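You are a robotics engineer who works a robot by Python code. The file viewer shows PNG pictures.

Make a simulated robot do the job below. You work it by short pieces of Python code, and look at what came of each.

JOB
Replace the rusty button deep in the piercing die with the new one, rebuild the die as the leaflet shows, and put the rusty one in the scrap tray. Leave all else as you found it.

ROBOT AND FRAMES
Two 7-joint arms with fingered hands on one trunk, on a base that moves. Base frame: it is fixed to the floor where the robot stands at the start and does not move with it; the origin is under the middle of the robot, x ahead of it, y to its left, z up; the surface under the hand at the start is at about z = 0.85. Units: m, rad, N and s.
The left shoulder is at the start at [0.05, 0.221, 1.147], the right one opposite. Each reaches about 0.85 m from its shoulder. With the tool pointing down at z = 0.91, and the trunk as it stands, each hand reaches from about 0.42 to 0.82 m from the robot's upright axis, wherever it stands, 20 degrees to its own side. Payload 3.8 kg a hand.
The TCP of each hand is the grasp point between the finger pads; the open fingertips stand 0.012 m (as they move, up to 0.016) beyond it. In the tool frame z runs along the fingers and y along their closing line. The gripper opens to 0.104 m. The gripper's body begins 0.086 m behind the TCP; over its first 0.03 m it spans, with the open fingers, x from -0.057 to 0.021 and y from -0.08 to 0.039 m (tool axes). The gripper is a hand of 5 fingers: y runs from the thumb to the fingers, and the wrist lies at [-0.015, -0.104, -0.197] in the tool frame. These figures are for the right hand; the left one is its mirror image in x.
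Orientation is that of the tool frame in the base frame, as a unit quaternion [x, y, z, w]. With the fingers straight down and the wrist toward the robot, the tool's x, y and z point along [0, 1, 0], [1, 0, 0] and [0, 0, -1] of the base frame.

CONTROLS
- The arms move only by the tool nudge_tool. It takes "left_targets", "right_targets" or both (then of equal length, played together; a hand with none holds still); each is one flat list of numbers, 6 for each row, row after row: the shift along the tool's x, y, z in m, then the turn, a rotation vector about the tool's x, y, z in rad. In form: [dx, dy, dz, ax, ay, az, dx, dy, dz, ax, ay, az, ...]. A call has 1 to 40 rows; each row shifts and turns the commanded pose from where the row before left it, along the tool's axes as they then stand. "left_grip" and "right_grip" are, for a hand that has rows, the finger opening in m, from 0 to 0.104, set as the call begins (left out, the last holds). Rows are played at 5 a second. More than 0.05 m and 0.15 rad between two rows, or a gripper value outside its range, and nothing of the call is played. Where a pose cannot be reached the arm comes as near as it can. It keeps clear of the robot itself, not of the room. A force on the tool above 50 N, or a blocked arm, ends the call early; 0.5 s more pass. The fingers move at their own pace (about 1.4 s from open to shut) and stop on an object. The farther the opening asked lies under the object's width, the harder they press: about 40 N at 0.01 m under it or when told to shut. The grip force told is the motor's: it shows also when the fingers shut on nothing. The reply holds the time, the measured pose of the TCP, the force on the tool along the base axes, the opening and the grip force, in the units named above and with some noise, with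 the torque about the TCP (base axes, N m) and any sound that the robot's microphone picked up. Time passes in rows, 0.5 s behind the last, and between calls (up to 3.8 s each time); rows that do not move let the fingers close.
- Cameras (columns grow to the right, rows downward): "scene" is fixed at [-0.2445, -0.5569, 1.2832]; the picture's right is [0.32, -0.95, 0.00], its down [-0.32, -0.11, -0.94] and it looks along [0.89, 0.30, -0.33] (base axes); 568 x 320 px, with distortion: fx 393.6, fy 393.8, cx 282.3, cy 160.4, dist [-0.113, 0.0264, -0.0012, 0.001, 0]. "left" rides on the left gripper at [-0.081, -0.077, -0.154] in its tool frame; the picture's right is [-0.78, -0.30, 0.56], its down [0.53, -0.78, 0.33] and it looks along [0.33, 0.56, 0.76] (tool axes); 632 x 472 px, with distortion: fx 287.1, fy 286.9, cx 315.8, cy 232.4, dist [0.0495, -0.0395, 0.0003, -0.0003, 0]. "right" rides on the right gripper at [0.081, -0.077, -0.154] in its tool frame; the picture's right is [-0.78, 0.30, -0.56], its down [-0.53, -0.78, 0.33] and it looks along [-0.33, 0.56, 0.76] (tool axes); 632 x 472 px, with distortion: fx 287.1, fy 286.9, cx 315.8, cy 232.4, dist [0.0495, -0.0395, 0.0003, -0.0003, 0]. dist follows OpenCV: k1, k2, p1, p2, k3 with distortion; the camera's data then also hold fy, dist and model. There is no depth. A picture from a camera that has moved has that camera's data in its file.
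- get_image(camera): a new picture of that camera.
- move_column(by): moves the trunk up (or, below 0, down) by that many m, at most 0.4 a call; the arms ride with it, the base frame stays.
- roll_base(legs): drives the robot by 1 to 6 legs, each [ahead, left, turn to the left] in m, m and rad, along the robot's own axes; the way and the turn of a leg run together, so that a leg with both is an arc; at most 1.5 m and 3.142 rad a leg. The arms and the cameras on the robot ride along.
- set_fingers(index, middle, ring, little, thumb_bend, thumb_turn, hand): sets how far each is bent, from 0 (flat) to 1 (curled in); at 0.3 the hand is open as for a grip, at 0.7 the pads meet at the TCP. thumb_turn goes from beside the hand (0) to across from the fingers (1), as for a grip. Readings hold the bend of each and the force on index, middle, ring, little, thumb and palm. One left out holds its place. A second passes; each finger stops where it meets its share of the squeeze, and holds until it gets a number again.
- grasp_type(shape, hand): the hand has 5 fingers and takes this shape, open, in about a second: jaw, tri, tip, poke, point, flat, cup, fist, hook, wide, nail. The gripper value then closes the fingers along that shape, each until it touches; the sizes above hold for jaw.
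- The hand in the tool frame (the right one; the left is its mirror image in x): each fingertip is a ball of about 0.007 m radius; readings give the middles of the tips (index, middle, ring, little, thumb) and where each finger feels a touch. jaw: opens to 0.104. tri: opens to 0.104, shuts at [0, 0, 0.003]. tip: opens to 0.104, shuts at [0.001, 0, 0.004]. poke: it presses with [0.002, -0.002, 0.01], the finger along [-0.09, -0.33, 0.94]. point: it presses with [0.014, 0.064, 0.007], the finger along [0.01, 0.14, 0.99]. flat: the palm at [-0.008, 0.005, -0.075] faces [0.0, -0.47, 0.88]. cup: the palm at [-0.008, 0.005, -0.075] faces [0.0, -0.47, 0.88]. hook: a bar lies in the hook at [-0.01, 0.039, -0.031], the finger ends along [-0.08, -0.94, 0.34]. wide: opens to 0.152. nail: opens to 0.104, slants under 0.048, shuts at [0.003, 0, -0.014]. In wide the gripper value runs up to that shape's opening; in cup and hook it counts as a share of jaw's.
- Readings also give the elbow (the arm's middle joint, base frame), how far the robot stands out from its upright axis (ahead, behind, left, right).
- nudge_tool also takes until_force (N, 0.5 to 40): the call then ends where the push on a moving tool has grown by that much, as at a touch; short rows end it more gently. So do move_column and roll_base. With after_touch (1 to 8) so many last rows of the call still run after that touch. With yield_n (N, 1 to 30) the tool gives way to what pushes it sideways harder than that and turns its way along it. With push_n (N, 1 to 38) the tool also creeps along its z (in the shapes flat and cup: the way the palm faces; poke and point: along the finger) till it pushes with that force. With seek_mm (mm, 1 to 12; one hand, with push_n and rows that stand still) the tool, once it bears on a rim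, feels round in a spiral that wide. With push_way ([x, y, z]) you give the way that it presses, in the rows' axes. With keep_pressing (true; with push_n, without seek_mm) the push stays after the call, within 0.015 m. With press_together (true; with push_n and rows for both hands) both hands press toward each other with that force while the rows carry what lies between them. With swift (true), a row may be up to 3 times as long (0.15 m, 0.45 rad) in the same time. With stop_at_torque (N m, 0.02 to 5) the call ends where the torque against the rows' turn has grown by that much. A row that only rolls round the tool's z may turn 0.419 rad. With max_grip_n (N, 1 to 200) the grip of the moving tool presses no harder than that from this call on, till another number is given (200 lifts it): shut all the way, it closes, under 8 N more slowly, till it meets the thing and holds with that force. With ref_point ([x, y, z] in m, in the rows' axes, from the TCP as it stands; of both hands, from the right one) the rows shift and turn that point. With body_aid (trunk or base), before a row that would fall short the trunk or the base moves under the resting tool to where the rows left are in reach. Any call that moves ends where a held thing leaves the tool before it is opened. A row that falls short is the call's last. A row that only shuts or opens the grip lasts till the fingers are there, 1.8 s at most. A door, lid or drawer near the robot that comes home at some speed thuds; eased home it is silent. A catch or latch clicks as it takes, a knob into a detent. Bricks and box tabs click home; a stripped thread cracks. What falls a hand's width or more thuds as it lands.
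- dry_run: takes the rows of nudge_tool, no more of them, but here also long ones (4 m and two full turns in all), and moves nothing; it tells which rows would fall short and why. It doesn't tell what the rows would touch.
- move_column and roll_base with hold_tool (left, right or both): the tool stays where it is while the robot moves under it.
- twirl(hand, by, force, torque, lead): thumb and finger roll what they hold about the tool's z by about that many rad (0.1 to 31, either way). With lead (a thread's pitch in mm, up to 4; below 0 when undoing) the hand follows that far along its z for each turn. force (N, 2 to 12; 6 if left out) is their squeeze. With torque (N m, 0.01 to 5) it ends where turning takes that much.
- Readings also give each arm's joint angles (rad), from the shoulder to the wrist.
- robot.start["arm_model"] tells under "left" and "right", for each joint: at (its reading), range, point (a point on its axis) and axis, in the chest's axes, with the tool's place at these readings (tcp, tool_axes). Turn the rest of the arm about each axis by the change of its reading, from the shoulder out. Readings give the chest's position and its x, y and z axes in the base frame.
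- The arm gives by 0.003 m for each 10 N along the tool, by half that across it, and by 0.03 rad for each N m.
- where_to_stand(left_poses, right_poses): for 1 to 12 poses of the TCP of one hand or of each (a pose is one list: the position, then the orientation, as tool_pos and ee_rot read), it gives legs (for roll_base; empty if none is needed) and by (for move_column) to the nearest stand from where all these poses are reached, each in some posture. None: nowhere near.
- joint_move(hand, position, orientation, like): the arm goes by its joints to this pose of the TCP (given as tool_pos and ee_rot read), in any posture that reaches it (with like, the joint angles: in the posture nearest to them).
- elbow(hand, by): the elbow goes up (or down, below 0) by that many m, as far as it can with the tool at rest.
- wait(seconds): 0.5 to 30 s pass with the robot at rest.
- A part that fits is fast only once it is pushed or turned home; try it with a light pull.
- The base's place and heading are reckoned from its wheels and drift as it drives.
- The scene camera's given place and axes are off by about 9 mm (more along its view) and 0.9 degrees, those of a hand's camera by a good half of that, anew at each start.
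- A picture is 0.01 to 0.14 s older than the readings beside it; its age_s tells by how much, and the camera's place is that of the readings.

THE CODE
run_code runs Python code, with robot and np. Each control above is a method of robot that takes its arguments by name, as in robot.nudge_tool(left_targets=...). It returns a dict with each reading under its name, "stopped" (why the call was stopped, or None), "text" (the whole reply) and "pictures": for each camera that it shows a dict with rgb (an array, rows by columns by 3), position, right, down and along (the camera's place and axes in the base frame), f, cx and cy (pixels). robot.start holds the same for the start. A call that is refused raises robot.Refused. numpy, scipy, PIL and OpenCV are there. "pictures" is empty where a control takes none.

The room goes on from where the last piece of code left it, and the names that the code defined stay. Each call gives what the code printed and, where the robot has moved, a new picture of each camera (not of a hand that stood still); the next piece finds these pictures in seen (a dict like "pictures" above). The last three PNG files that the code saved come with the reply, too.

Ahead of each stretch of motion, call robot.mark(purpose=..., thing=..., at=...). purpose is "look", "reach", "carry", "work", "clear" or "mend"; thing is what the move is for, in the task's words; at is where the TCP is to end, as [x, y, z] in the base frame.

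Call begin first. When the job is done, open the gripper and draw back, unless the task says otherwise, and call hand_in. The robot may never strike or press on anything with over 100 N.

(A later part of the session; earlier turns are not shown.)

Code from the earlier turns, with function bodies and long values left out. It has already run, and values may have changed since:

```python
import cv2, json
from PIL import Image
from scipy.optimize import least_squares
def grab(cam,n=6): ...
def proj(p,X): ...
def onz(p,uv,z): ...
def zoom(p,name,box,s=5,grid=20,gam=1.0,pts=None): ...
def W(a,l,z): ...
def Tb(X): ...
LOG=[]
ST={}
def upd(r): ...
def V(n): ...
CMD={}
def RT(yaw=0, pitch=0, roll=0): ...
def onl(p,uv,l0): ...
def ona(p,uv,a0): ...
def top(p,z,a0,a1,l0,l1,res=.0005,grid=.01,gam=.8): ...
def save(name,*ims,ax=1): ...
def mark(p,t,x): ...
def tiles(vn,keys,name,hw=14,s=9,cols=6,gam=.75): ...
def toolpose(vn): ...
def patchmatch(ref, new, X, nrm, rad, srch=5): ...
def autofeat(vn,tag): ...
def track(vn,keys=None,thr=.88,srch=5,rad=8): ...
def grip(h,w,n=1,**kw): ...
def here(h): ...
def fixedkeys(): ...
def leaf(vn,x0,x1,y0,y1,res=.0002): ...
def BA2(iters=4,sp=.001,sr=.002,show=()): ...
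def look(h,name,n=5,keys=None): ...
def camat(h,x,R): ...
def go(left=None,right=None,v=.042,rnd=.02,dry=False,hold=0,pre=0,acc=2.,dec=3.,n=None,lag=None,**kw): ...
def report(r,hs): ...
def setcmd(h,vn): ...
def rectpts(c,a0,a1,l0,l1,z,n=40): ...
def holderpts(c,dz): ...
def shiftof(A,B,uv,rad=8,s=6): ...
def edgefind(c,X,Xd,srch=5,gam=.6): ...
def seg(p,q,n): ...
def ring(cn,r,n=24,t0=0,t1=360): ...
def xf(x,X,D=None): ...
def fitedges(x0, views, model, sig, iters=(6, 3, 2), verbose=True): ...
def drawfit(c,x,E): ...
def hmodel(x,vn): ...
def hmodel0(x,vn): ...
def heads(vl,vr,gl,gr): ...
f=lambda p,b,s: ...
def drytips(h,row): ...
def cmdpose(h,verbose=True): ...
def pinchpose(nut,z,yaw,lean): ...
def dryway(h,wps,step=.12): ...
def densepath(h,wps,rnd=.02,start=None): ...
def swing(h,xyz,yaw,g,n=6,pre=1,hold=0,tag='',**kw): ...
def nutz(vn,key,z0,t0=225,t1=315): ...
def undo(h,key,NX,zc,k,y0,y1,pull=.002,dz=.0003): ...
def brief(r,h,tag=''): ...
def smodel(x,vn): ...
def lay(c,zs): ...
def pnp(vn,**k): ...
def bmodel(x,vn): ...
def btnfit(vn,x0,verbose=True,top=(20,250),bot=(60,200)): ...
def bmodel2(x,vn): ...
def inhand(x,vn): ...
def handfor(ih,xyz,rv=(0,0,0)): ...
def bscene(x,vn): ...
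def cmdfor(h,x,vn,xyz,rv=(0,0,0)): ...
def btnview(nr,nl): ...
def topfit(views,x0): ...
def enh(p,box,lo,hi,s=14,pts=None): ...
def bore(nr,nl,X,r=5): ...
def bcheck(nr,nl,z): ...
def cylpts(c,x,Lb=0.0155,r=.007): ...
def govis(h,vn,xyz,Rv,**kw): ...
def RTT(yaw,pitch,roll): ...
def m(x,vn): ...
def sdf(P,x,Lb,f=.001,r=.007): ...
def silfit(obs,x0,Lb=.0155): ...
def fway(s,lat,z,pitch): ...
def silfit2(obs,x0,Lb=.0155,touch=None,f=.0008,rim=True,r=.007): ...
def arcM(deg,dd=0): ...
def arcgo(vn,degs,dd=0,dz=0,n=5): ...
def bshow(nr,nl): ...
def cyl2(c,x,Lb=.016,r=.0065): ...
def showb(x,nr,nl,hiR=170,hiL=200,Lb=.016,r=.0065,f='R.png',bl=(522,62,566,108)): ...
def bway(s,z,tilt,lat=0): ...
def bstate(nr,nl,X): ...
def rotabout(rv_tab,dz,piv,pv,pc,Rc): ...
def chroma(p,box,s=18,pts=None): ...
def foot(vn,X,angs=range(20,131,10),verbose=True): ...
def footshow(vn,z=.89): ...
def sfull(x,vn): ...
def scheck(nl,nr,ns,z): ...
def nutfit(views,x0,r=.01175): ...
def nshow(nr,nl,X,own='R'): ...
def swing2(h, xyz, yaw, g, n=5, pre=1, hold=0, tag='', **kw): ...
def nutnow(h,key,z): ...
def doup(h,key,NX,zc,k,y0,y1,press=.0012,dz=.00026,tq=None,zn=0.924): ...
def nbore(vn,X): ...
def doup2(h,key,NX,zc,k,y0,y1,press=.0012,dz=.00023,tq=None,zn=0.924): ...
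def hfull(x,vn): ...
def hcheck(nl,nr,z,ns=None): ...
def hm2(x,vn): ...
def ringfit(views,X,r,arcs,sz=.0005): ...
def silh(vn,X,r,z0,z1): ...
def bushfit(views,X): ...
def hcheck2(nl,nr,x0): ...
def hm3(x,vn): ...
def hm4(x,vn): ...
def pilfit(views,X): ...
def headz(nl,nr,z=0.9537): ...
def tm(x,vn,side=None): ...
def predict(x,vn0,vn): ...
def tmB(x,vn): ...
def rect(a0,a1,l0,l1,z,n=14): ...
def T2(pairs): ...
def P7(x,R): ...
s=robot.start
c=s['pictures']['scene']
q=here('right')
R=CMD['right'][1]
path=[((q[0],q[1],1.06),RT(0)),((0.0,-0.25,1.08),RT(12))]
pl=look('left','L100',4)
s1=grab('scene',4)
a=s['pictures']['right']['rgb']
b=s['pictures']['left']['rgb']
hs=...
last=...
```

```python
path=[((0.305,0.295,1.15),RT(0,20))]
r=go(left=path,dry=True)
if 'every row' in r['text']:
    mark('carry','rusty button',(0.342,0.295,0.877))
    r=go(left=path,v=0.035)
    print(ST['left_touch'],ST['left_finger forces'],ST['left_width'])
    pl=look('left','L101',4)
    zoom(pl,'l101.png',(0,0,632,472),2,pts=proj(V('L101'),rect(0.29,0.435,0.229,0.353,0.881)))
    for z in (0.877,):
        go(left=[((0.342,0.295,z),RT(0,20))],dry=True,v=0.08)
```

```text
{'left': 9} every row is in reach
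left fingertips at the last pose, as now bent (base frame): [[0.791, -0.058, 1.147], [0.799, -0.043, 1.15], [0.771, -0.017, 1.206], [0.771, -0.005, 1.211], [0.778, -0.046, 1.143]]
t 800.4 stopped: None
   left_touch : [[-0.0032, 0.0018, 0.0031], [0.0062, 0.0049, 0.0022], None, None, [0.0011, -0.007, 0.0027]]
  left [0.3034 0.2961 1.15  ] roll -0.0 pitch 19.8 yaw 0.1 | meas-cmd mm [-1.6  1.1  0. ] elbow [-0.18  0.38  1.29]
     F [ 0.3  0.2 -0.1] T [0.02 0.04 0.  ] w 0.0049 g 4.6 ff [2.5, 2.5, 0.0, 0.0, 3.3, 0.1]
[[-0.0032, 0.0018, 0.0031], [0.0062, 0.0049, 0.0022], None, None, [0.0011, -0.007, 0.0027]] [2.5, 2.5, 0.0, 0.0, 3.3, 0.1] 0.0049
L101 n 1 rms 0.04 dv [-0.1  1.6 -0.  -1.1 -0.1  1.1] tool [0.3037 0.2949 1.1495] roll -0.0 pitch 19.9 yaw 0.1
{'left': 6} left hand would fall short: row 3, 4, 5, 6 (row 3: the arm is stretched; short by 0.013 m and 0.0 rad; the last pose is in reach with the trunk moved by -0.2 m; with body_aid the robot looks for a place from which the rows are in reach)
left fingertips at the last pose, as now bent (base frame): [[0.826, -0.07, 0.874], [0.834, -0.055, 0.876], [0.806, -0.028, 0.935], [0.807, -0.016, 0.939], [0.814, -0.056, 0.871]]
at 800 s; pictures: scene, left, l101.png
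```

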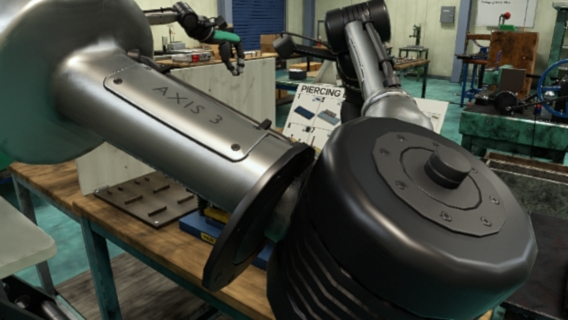

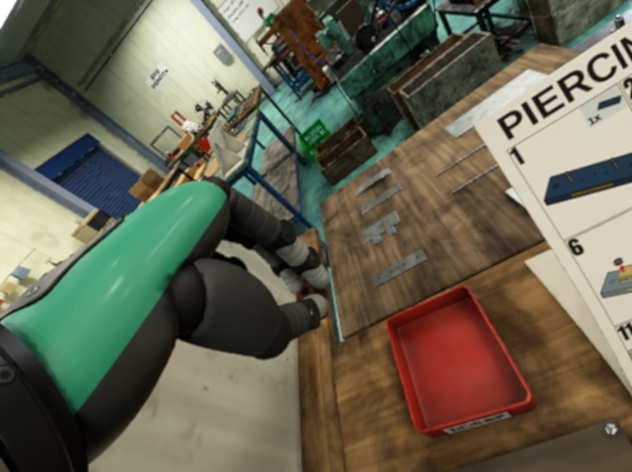

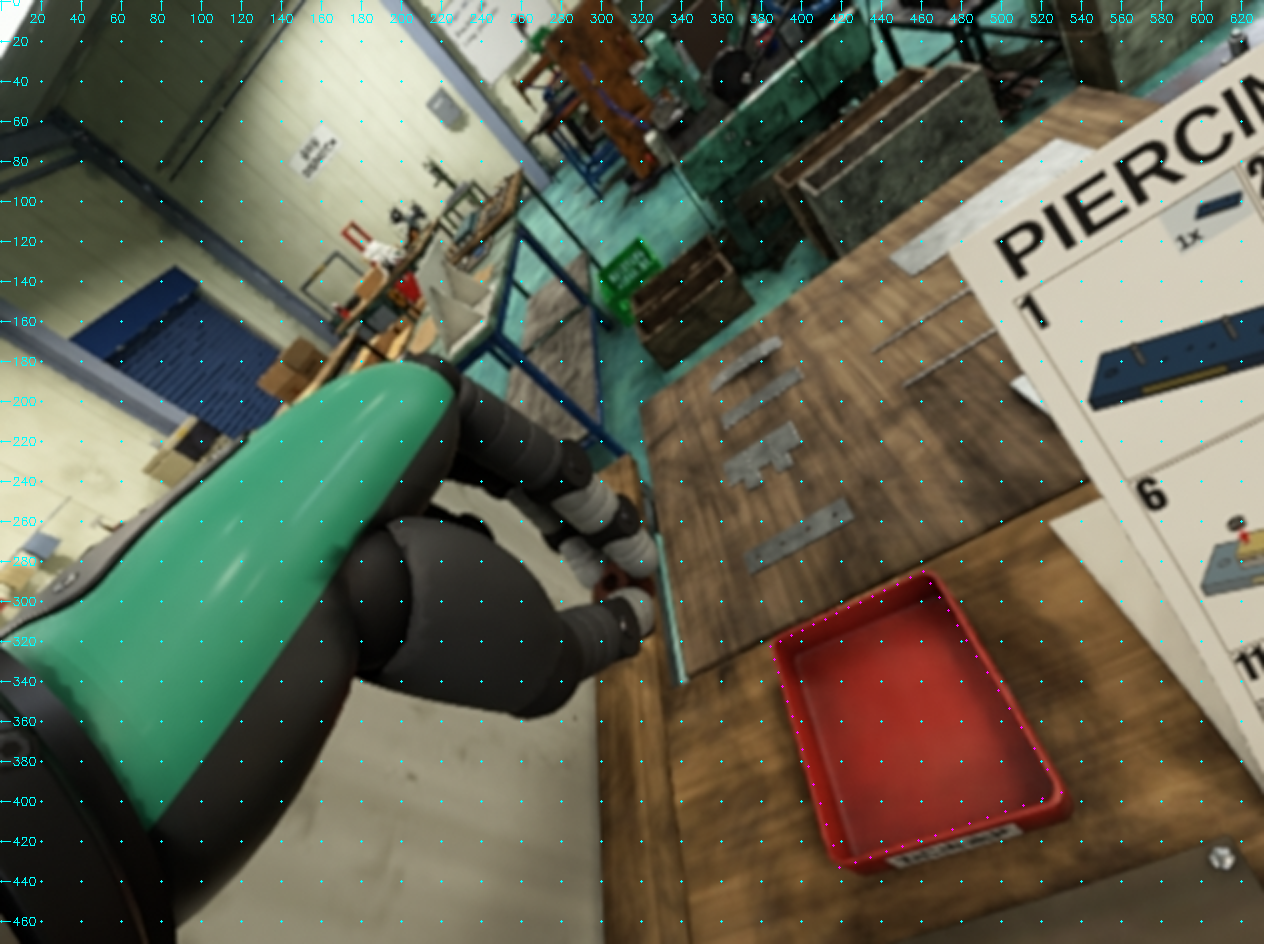

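```python
r=upd(robot.move_column(by=-0.21,hold_tool='right'))
print(r['text'][:300]); report(r,['left','right'])
print(ST['chest position'],ST['stands out'],ST['left_touch'])
for h in ('left','right'): CMD[h]=cmdpose(h)
pl=grab('left',4)
zoom(pl,'l102.png',(0,0,632,472),2,pts=proj(pl,rect(0.29,0.435,0.229,0.353,0.881)))
go(left=[((0.345,0.295,0.915),RT(0,20)),((0.345,0.295,0.872),RT(0,20))],dry=True)
```

```text
time_s: 804.0
left_tool_pos: [0.7881, -0.049, 0.94]
left_ee_rot: [0.796, 0.58, 0.101, 0.14]
left_force: [0.4, -0.5, -1.0]
left_wrist_torque: [-0.03, -0.05, 0.01]
left_width: 0.005
left_gripper_force: 5.4
left_shape: tri
left_bend: [0.71, 0.7, 1.0, 1.0, 0.66, 1.0]
left_finger forces: [2.8, 3.4, 0.0, 
t 804.0 stopped: None
   left_touch : [[-0.0039, 0.0008, 0.0031], [0.006, 0.005, 0.0056], None, None, [0.0008, -0.0073, 0.0027]]
  left [0.3042 0.2948 0.94  ] roll -0.1 pitch 19.9 yaw 0.1 | meas-cmd mm [  -0.8   -0.2 -210. ] elbow [-0.15  0.4   0.98]
     F [ 0.5 -0.4 -1. ] T [-0.01 -0.06  0.01] w 0.005 g 5.4 ff [2.8, 3.4, 0.0, 0.1, 3.6, 0.1]
  right [ 0.0003 -0.2491  1.0829] roll -0.1 pitch 0.1 yaw 11.7 | meas-cmd mm [0.3 0.9 2.9] elbow [-0.24 -0.44  1.03]
     F [ 0.1 -0.5  0.7] T [ 0.03 -0.   -0.03] w 0.0729 g 0.1 ff [0.1, 0.1, 0.0, 0.0, 0.0, 0.0]
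[0.0134, -0.0733, 1.0908] [0.801, 0.352, 0.448, 0.55] [[-0.0039, 0.0008, 0.0031], [0.006, 0.005, 0.0056], None, None, [0.0008, -0.0073, 0.0027]]
left cmd [0.3045 0.2946 0.9396] roll -0.0 pitch 20.0 yaw -0.0 | meas [0.3042 0.2948 0.94  ] roll -0.1 pitch 19.9 yaw 0.1 [1.0001 1.     0.9999]
right cmd [ 0.0006 -0.2496  1.0817] roll -0.0 pitch -0.2 yaw 11.7 | meas [ 0.0003 -0.2491  1.0829] roll -0.1 pitch 0.1 yaw 11.7 [1.0002 1.     1.    ]
{'left': 4} every row is in reach
left fingertips at the last pose, as now bent (base frame): [[0.829, -0.07, 0.87], [0.838, -0.055, 0.872], [0.81, -0.028, 0.93], [0.81, -0.017, 0.936], [0.817, -0.057, 0.866]]
at 804 s; pictures: scene, left, l102.png
```

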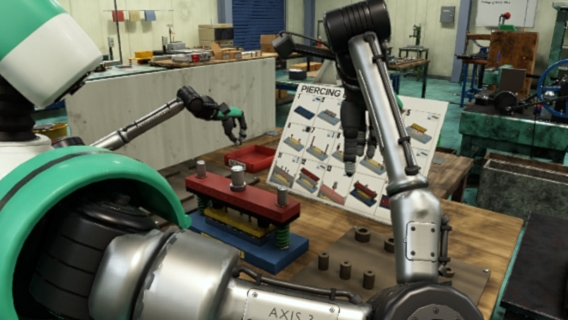

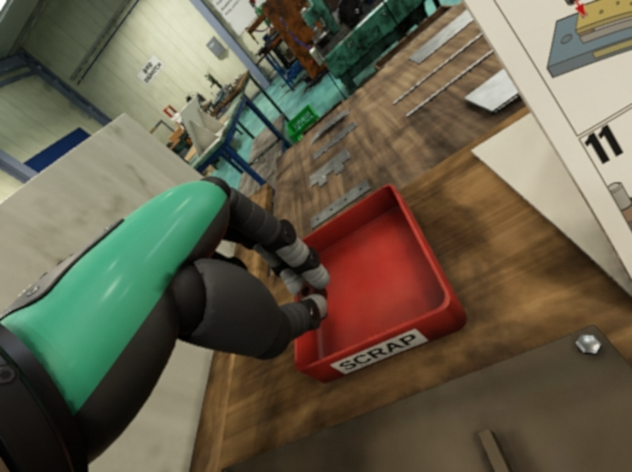

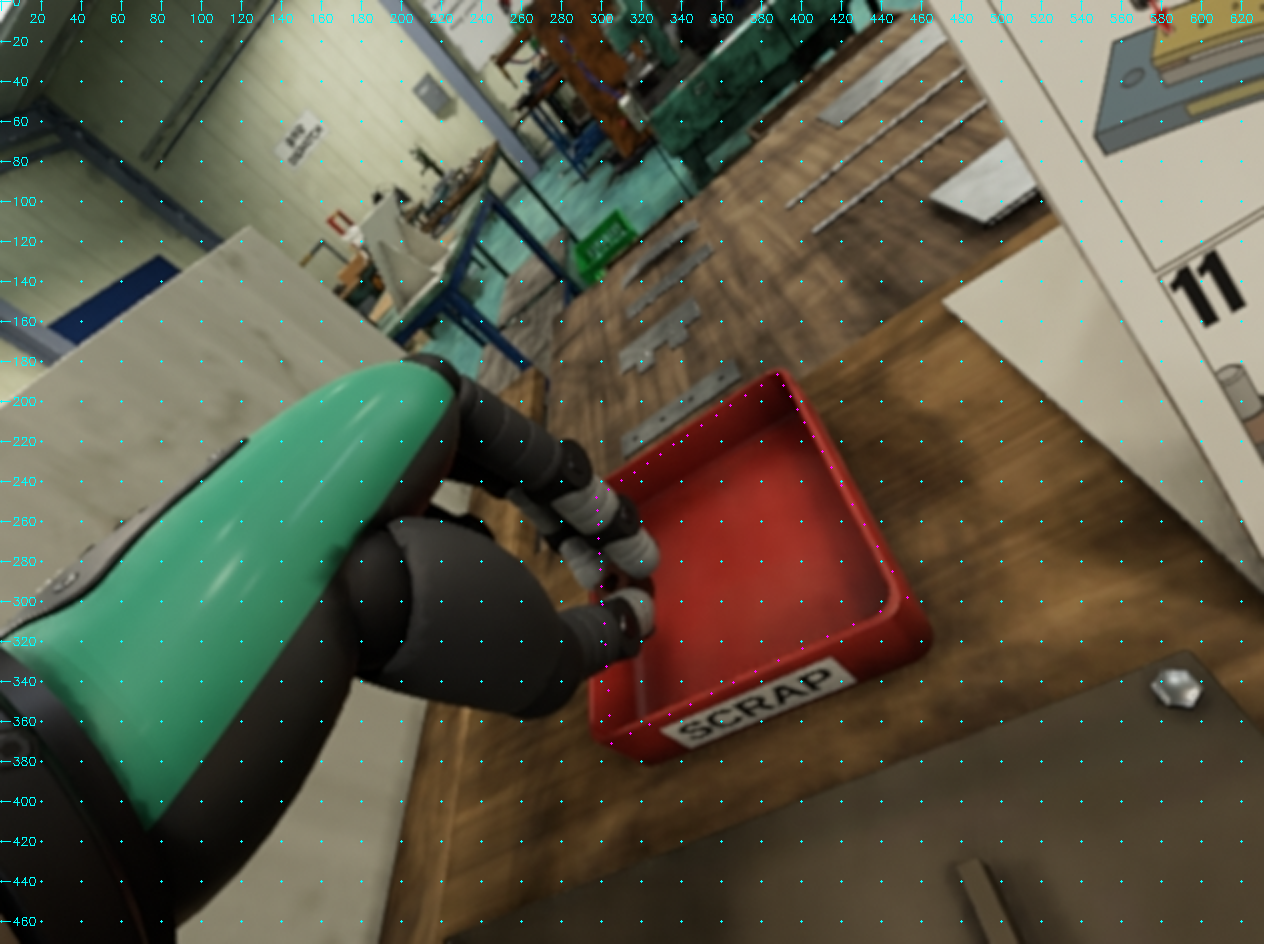

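```python
r=go(left=[((0.348,0.293,0.925),RT(0,20)),((0.348,0.293,0.888),RT(0,20))],v=0.02,rnd=0.02)
print(ST['left_elbow'],Tb(np.array(ST['left_elbow'])))
pl=grab('left',4)
zoom(pl,'l103.png',(200,150,480,400),4,gam=.8)
```

```text
t 805.7 stopped: None
   left_touch : [[-0.0042, 0.0004, 0.003], [0.0063, 0.0047, 0.0047], None, None, [0.001, -0.0071, 0.0033]]
  left [0.3471 0.292  0.8882] roll -0.1 pitch 19.9 yaw 0.1 | meas-cmd mm [-0.9 -1.   0.2] elbow [-0.13  0.37  0.98]
     F [-0.2 -0.2 -0.2] T [ 0.   -0.01  0.01] w 0.005 g 4.5 ff [2.8, 3.5, 0.0, 0.0, 3.6, 0.0]
[0.3938, 0.1544, 0.9817] [-0.1335  0.3671  0.9817]
at 806 s; pictures: scene, left, l103.png
```

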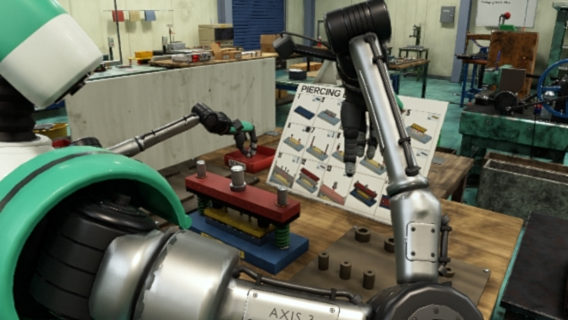

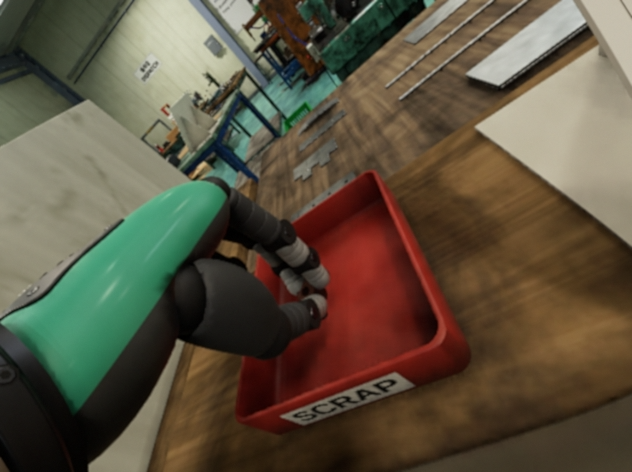

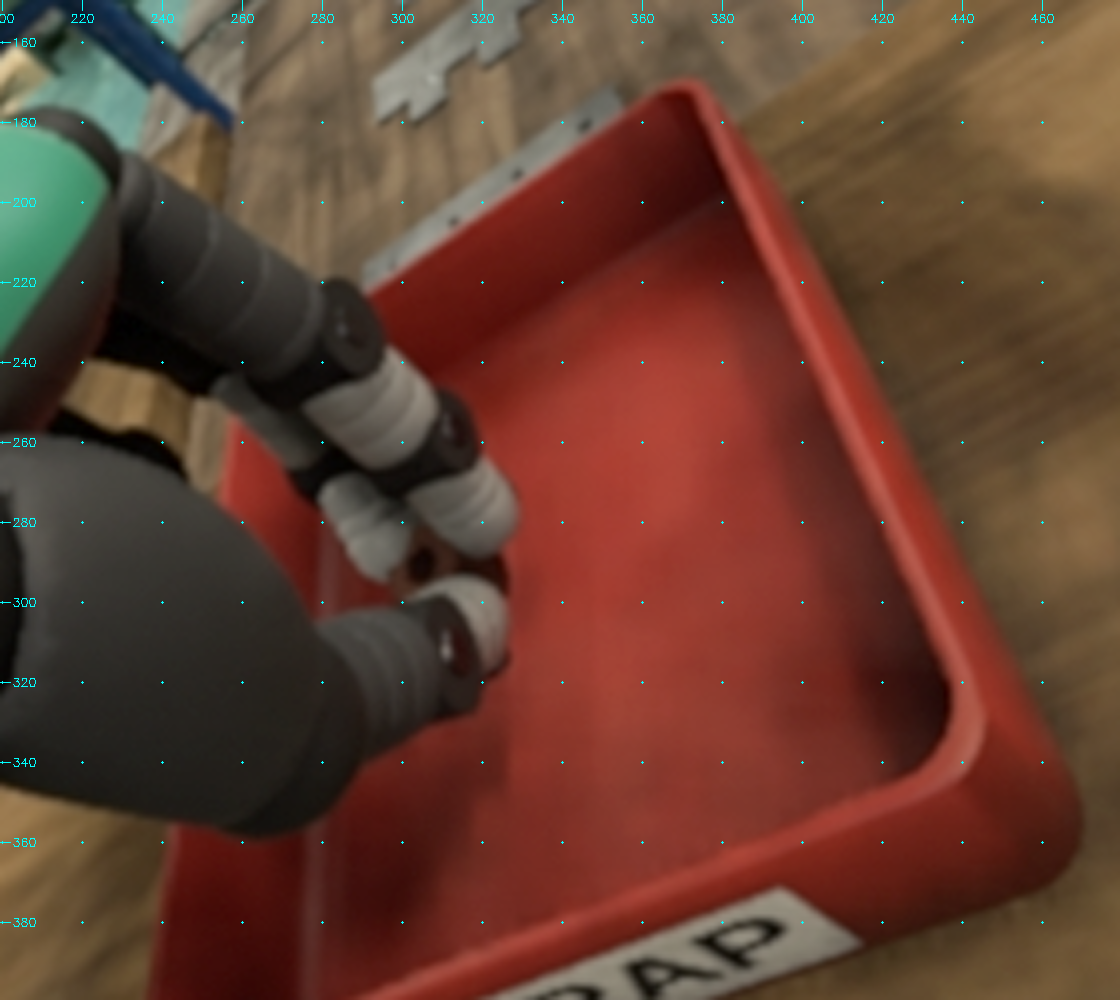

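```python
r=go(left=[((0.348,0.293,0.871),RT(0,20))],n=5,acc=1,dec=2,until_force=2.5)
if r['stopped']: CMD['left']=cmdpose('left')
print(ST['left_finger forces'])
mark('clear','rusty button',(0.15,0.30,1.06))
r=grip('left',0.028,2)
pl=grab('left',4)
zoom(pl,'l104.png',(200,150,480,400),4,gam=.8)
```

```text
t 807.1 stopped: None
   left_touch : [[-0.0039, 0.0012, 0.0034], [0.0059, 0.0052, 0.0059], None, None, [0.0, -0.0067, 0.0034]]
  left [0.3467 0.2936 0.8717] roll -0.1 pitch 19.9 yaw 0.1 | meas-cmd mm [-1.3  0.6  0.7] elbow [-0.14  0.37  0.97]
     F [0.2 0.4 0.9] T [-0.    0.01 -0.02] w 0.005 g 4.8 ff [2.8, 3.7, 0.1, 0.0, 3.7, 0.1]
[2.8, 3.7, 0.1, 0.0, 3.7, 0.1]
t 809.0 stopped: None
   left_mean force : [0.84 0.1  2.65]
   left_touch : [None, None, None, None, [-0.0041, -0.0287, 0.0114]]
  left [0.3489 0.2924 0.8738] roll -0.1 pitch 20.0 yaw 0.1 | meas-cmd mm [ 0.9 -0.6  2.8] elbow [-0.13  0.36  0.98]
     F [2.  0.9 4.5] T [-0.05  0.09  0.01] w 0.0338 g 0.0 ff [0.0, 0.0, 0.0, 0.0, 5.0, 0.1]
     tips [[-0.008, 0.0206, 0.004], [0.009, 0.0212, 0.003], [0.0254, -0.0061, -0.0551], [0.0367, -0.0079, -0.0612], [-0.0003, -0.026, 0.0019]]
at 809 s; pictures: scene, left, l104.png
```

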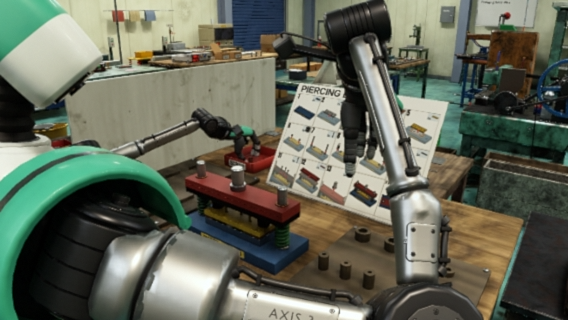

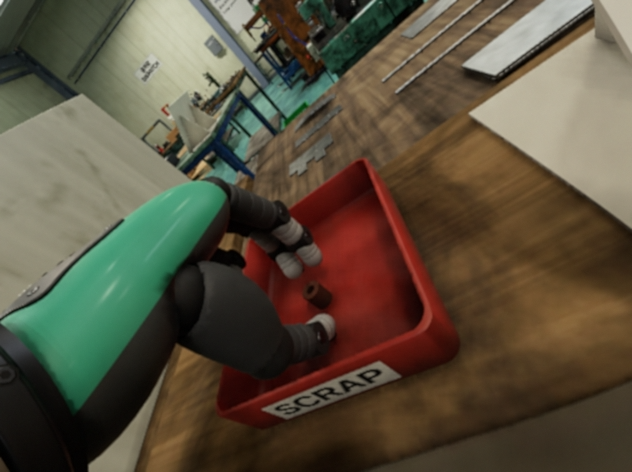

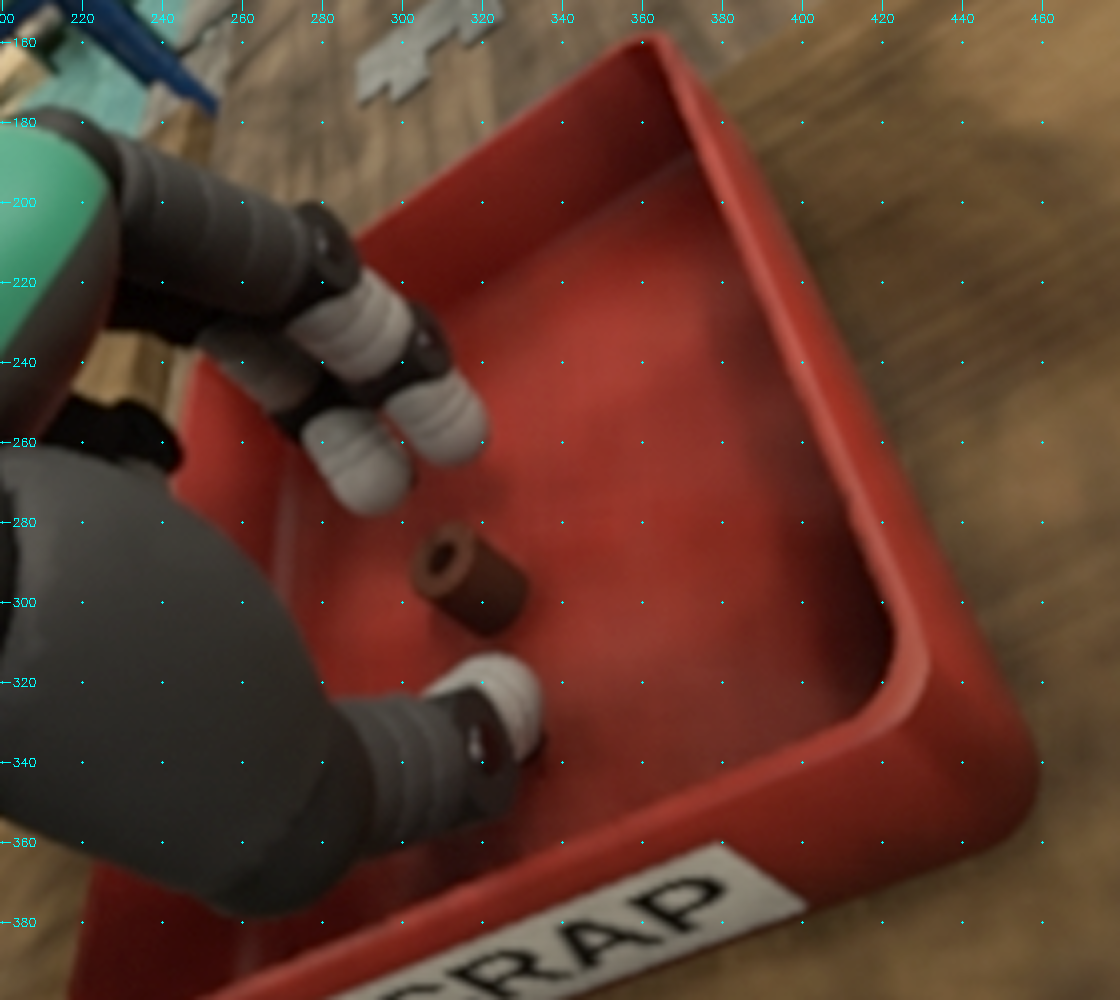

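```python
mark('clear','rusty button',(0.2,0.29,1.06))
r=go(left=[((0.346,0.293,0.94),RT(0,20))],n=4,acc=1.5,dec=1)
path=[((0.31,0.293,1.02),RT(0,15)),((0.2,0.29,1.06),RT(0,5))]
d=go(left=path,dry=True,rnd=0.04)
if 'every row' in d['text']:
    r=go(left=path,rnd=0.04,v=0.035,left_grip=0.08)
pl=grab('left',4); pr=grab('right',4); s1=grab('scene',6)
zoom(pl,'l105.png',(0,0,632,472),2,pts=proj(pl,rect(0.29,0.435,0.229,0.353,0.881)))
s0=s['pictures']['scene']
zoom(s0,'a.png',(170,135,320,285),5,gam=.75); zoom(s1,'b.png',(170,135,320,285),5,gam=.75)
Image.fromarray(np.hstack([np.array(Image.open('a.png')),np.array(Image.open('b.png'))])).save('cmp.png')
```

```text
t 810.3 stopped: None
  left [0.3465 0.2929 0.9401] roll -0.0 pitch 19.9 yaw 0.1 | meas-cmd mm [ 0.5 -0.1  0.1] elbow [-0.13  0.37  1.  ]
     F [ 0.6 -0.2  0.8] T [-0.02  0.02  0.01] w 0.0282 g 0.1 ff [0.0, 0.0, 0.1, 0.1, 0.0, 0.1]
{'left': 8} every row is in reach
left fingertips at the last pose, as now bent (base frame): [[0.705, -0.036, 1.058], [0.71, -0.019, 1.059], [0.684, 0.006, 1.114], [0.686, 0.017, 1.121], [0.666, -0.015, 1.055]]
t 812.6 stopped: None
  left [0.1999 0.2903 1.0598] roll -0.1 pitch 5.0 yaw 0.1 | meas-cmd mm [-0.1  0.3 -0.2] elbow [-0.15  0.42  1.04]
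     F [ 0.7 -0.1 -1.3] T [ 0.03  0.02 -0.01] w 0.0825 g 0.1 ff [0.0, 0.1, 0.0, 0.0, 0.1, 0.1]
at 813 s; pictures: scene, left, a.png, b.png, cmp.png
```

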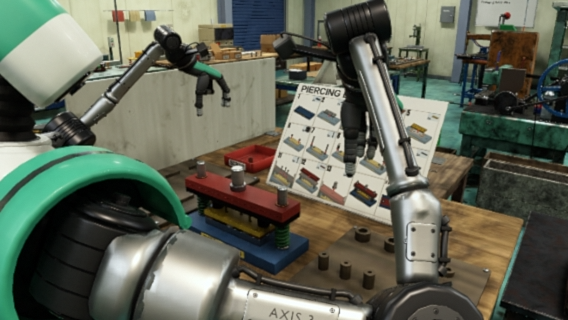

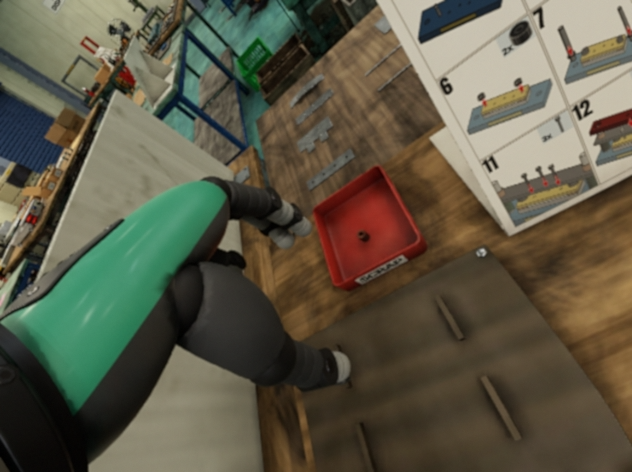

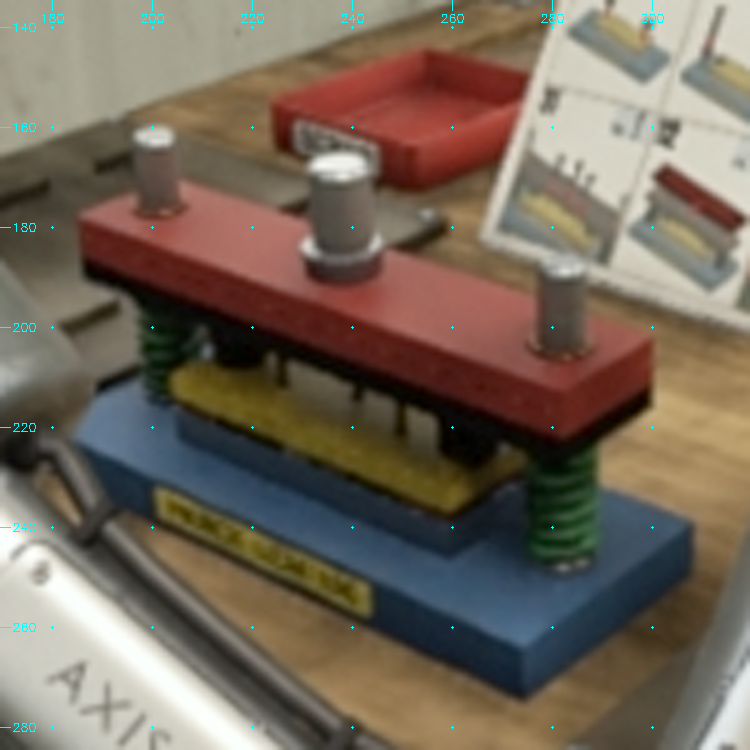

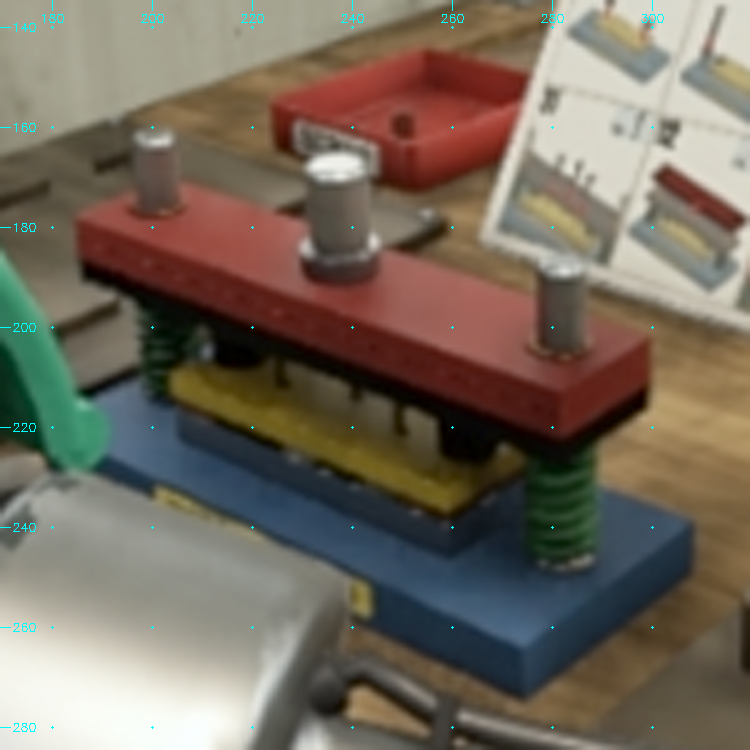

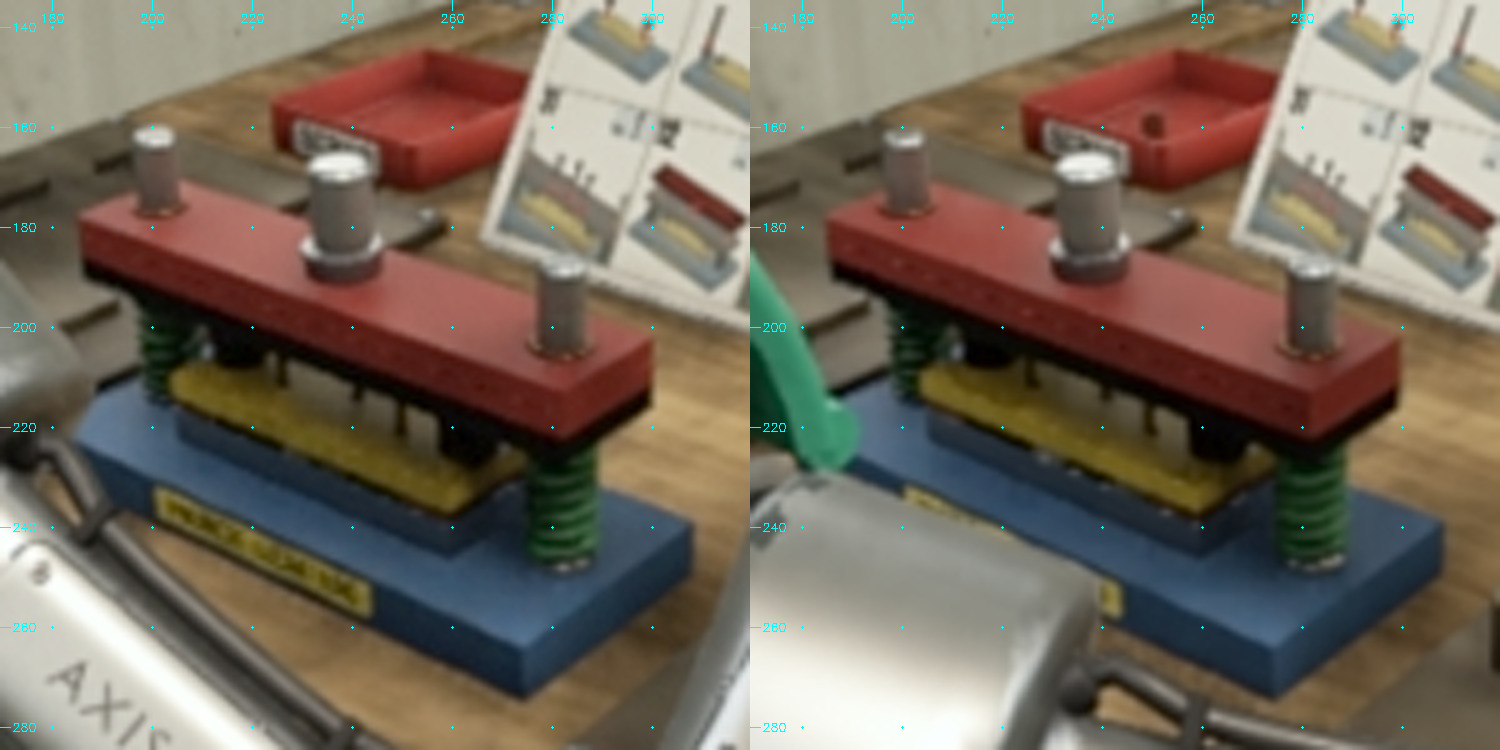

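```python
s1=grab('scene',10)
g0=cv2.cvtColor(s0['rgb'],cv2.COLOR_RGB2GRAY).astype(np.float32); g1=cv2.cvtColor(s1['rgb'],cv2.COLOR_RGB2GRAY).astype(np.float32)
def reg(box):
    x0,y0,x1,y1=box; best=None
    def f(d):
        out=[]
        for ch in range(3):
            A=s0['rgb'][y0:y1,x0:x1,ch].astype(np.float32)
            B=cv2.getRectSubPix(s1['f32'][:,:,ch].astype(np.float32),(x1-x0,y1-y0),((x0+x1-1)/2+d[0],(y0+y1-1)/2+d[1]))
            out.append(((A-A.mean())/A.std()-(B-B.mean())/B.std()).ravel())
        return np.concatenate(out)
    s_=least_squares(f,[0.05,0.05],diff_step=None,x_scale=1,jac=lambda d:np.stack([(f(d+np.eye(2)[i]*.2)-f(d-np.eye(2)[i]*.2))/.4 for i in range(2)],1))
    return np.round(s_.x,2),round(float(np.sqrt((s_.fun**2).mean())),2)
for n,b in dict(top_right=(278,196,304,226),top_left=(183,172,198,193),shank=(228,168,248,192),pillarL=(193,157,208,172),pillarR=(274,183,290,198),stripR=(245,226,272,242),stripL=(202,205,222,220),nutR=(255,217,271,230),springR=(272,226,292,252),base=(262,232,312,278),tray=(222,142,246,168),leaflet=(268,110,300,190),boardR=(310,245,380,280)).items(): print(n,reg(b))
print('mm per px at die',np.linalg.norm(W(0,0,0.95)-s1['position'])/s1['f']*1000)
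Image.fromarray(cv2.resize(np.vstack([s0['rgb'],s1['rgb']]),None,fx=2,fy=2,interpolation=cv2.INTER_CUBIC)).save('cmp.png')
Image.fromarray(np.hstack([pl['rgb'],pr['rgb']])).save('hands.png')
```

```text
top_right (array([-0.34, -0.07]), 0.13)
top_left (array([-0.58, -0.13]), 0.41)
shank (array([-0.56,  0.14]), 0.22)
pillarL (array([0.29, 0.42]), 0.28)
pillarR (array([-0.23, -0.04]), 0.11)
stripR (array([-0.36,  0.05]), 0.3)
stripL (array([-0.13,  0.01]), 0.22)
nutR (array([-0.09,  0.21]), 0.2)
springR (array([-0.27, -0.09]), 0.36)
base (array([-0.22, -0.05]), 0.37)
tray (array([-0.2 ,  0.01]), 0.11)
leaflet (array([-0.01, -0.  ]), 0.06)
boardR (array([ 6.93, 10.8 ]), 1.23)
mm per px at die 2.032131727333664
at 813 s; pictures: cmp.png, hands.png
```

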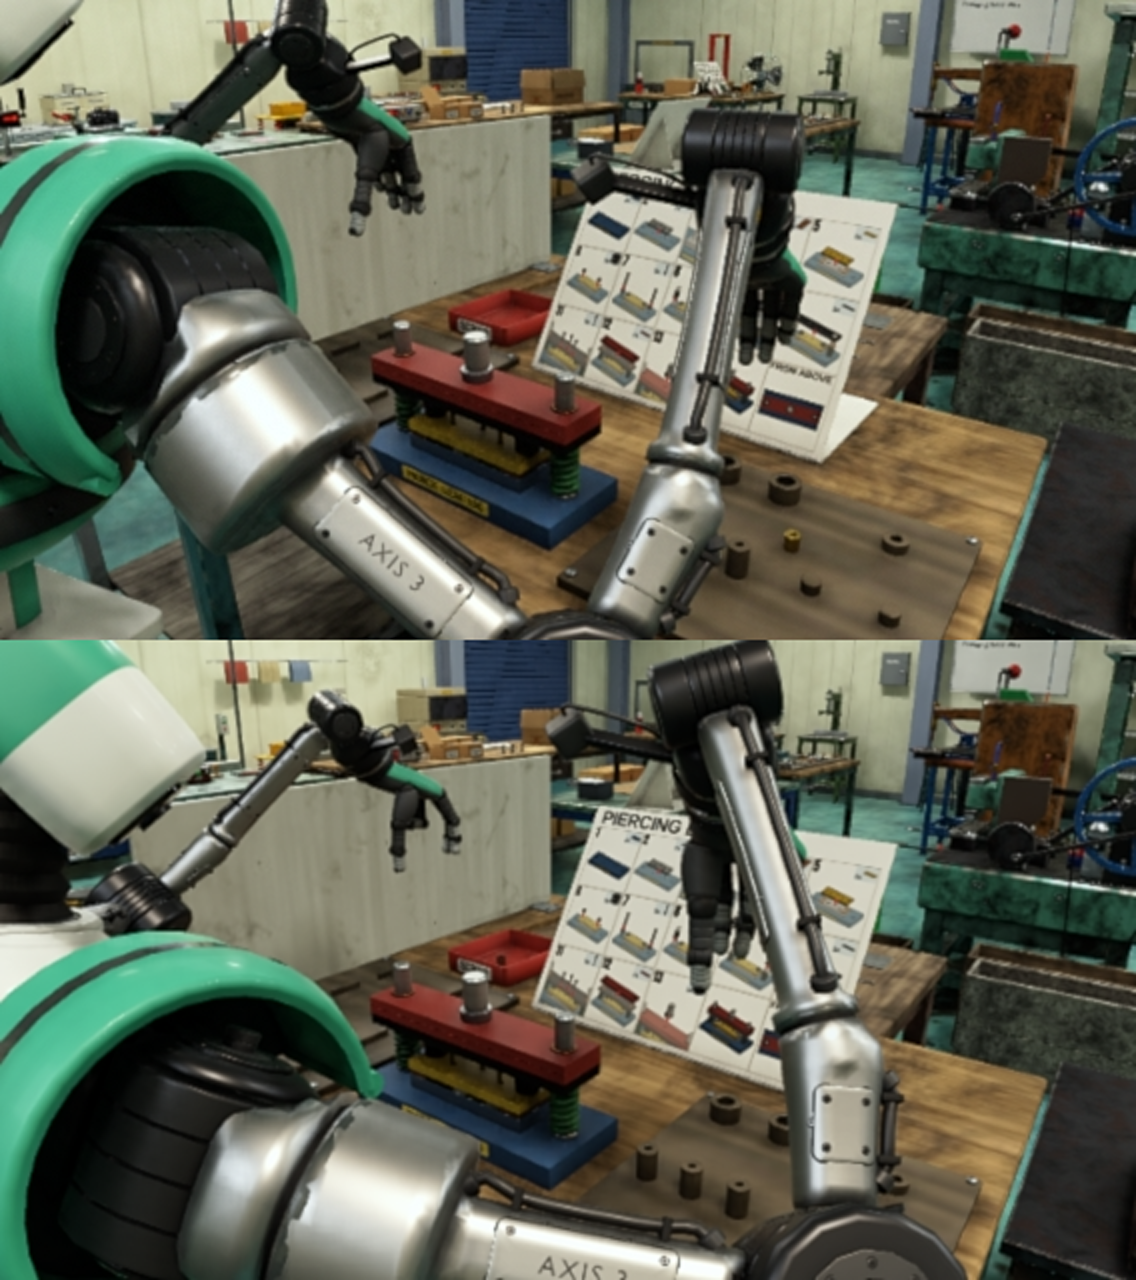

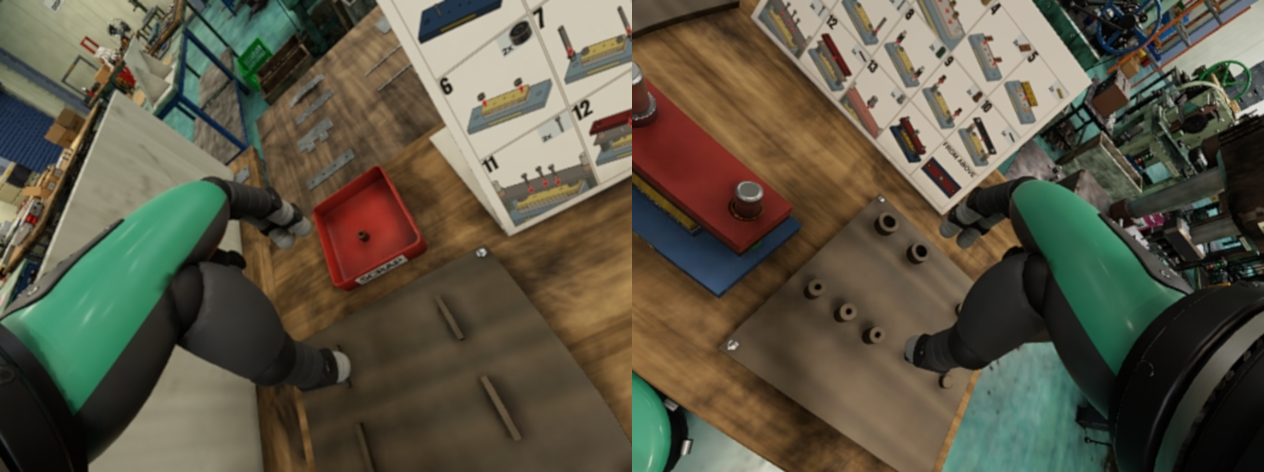

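Request:
hand_in()

```text
Handed in.
```

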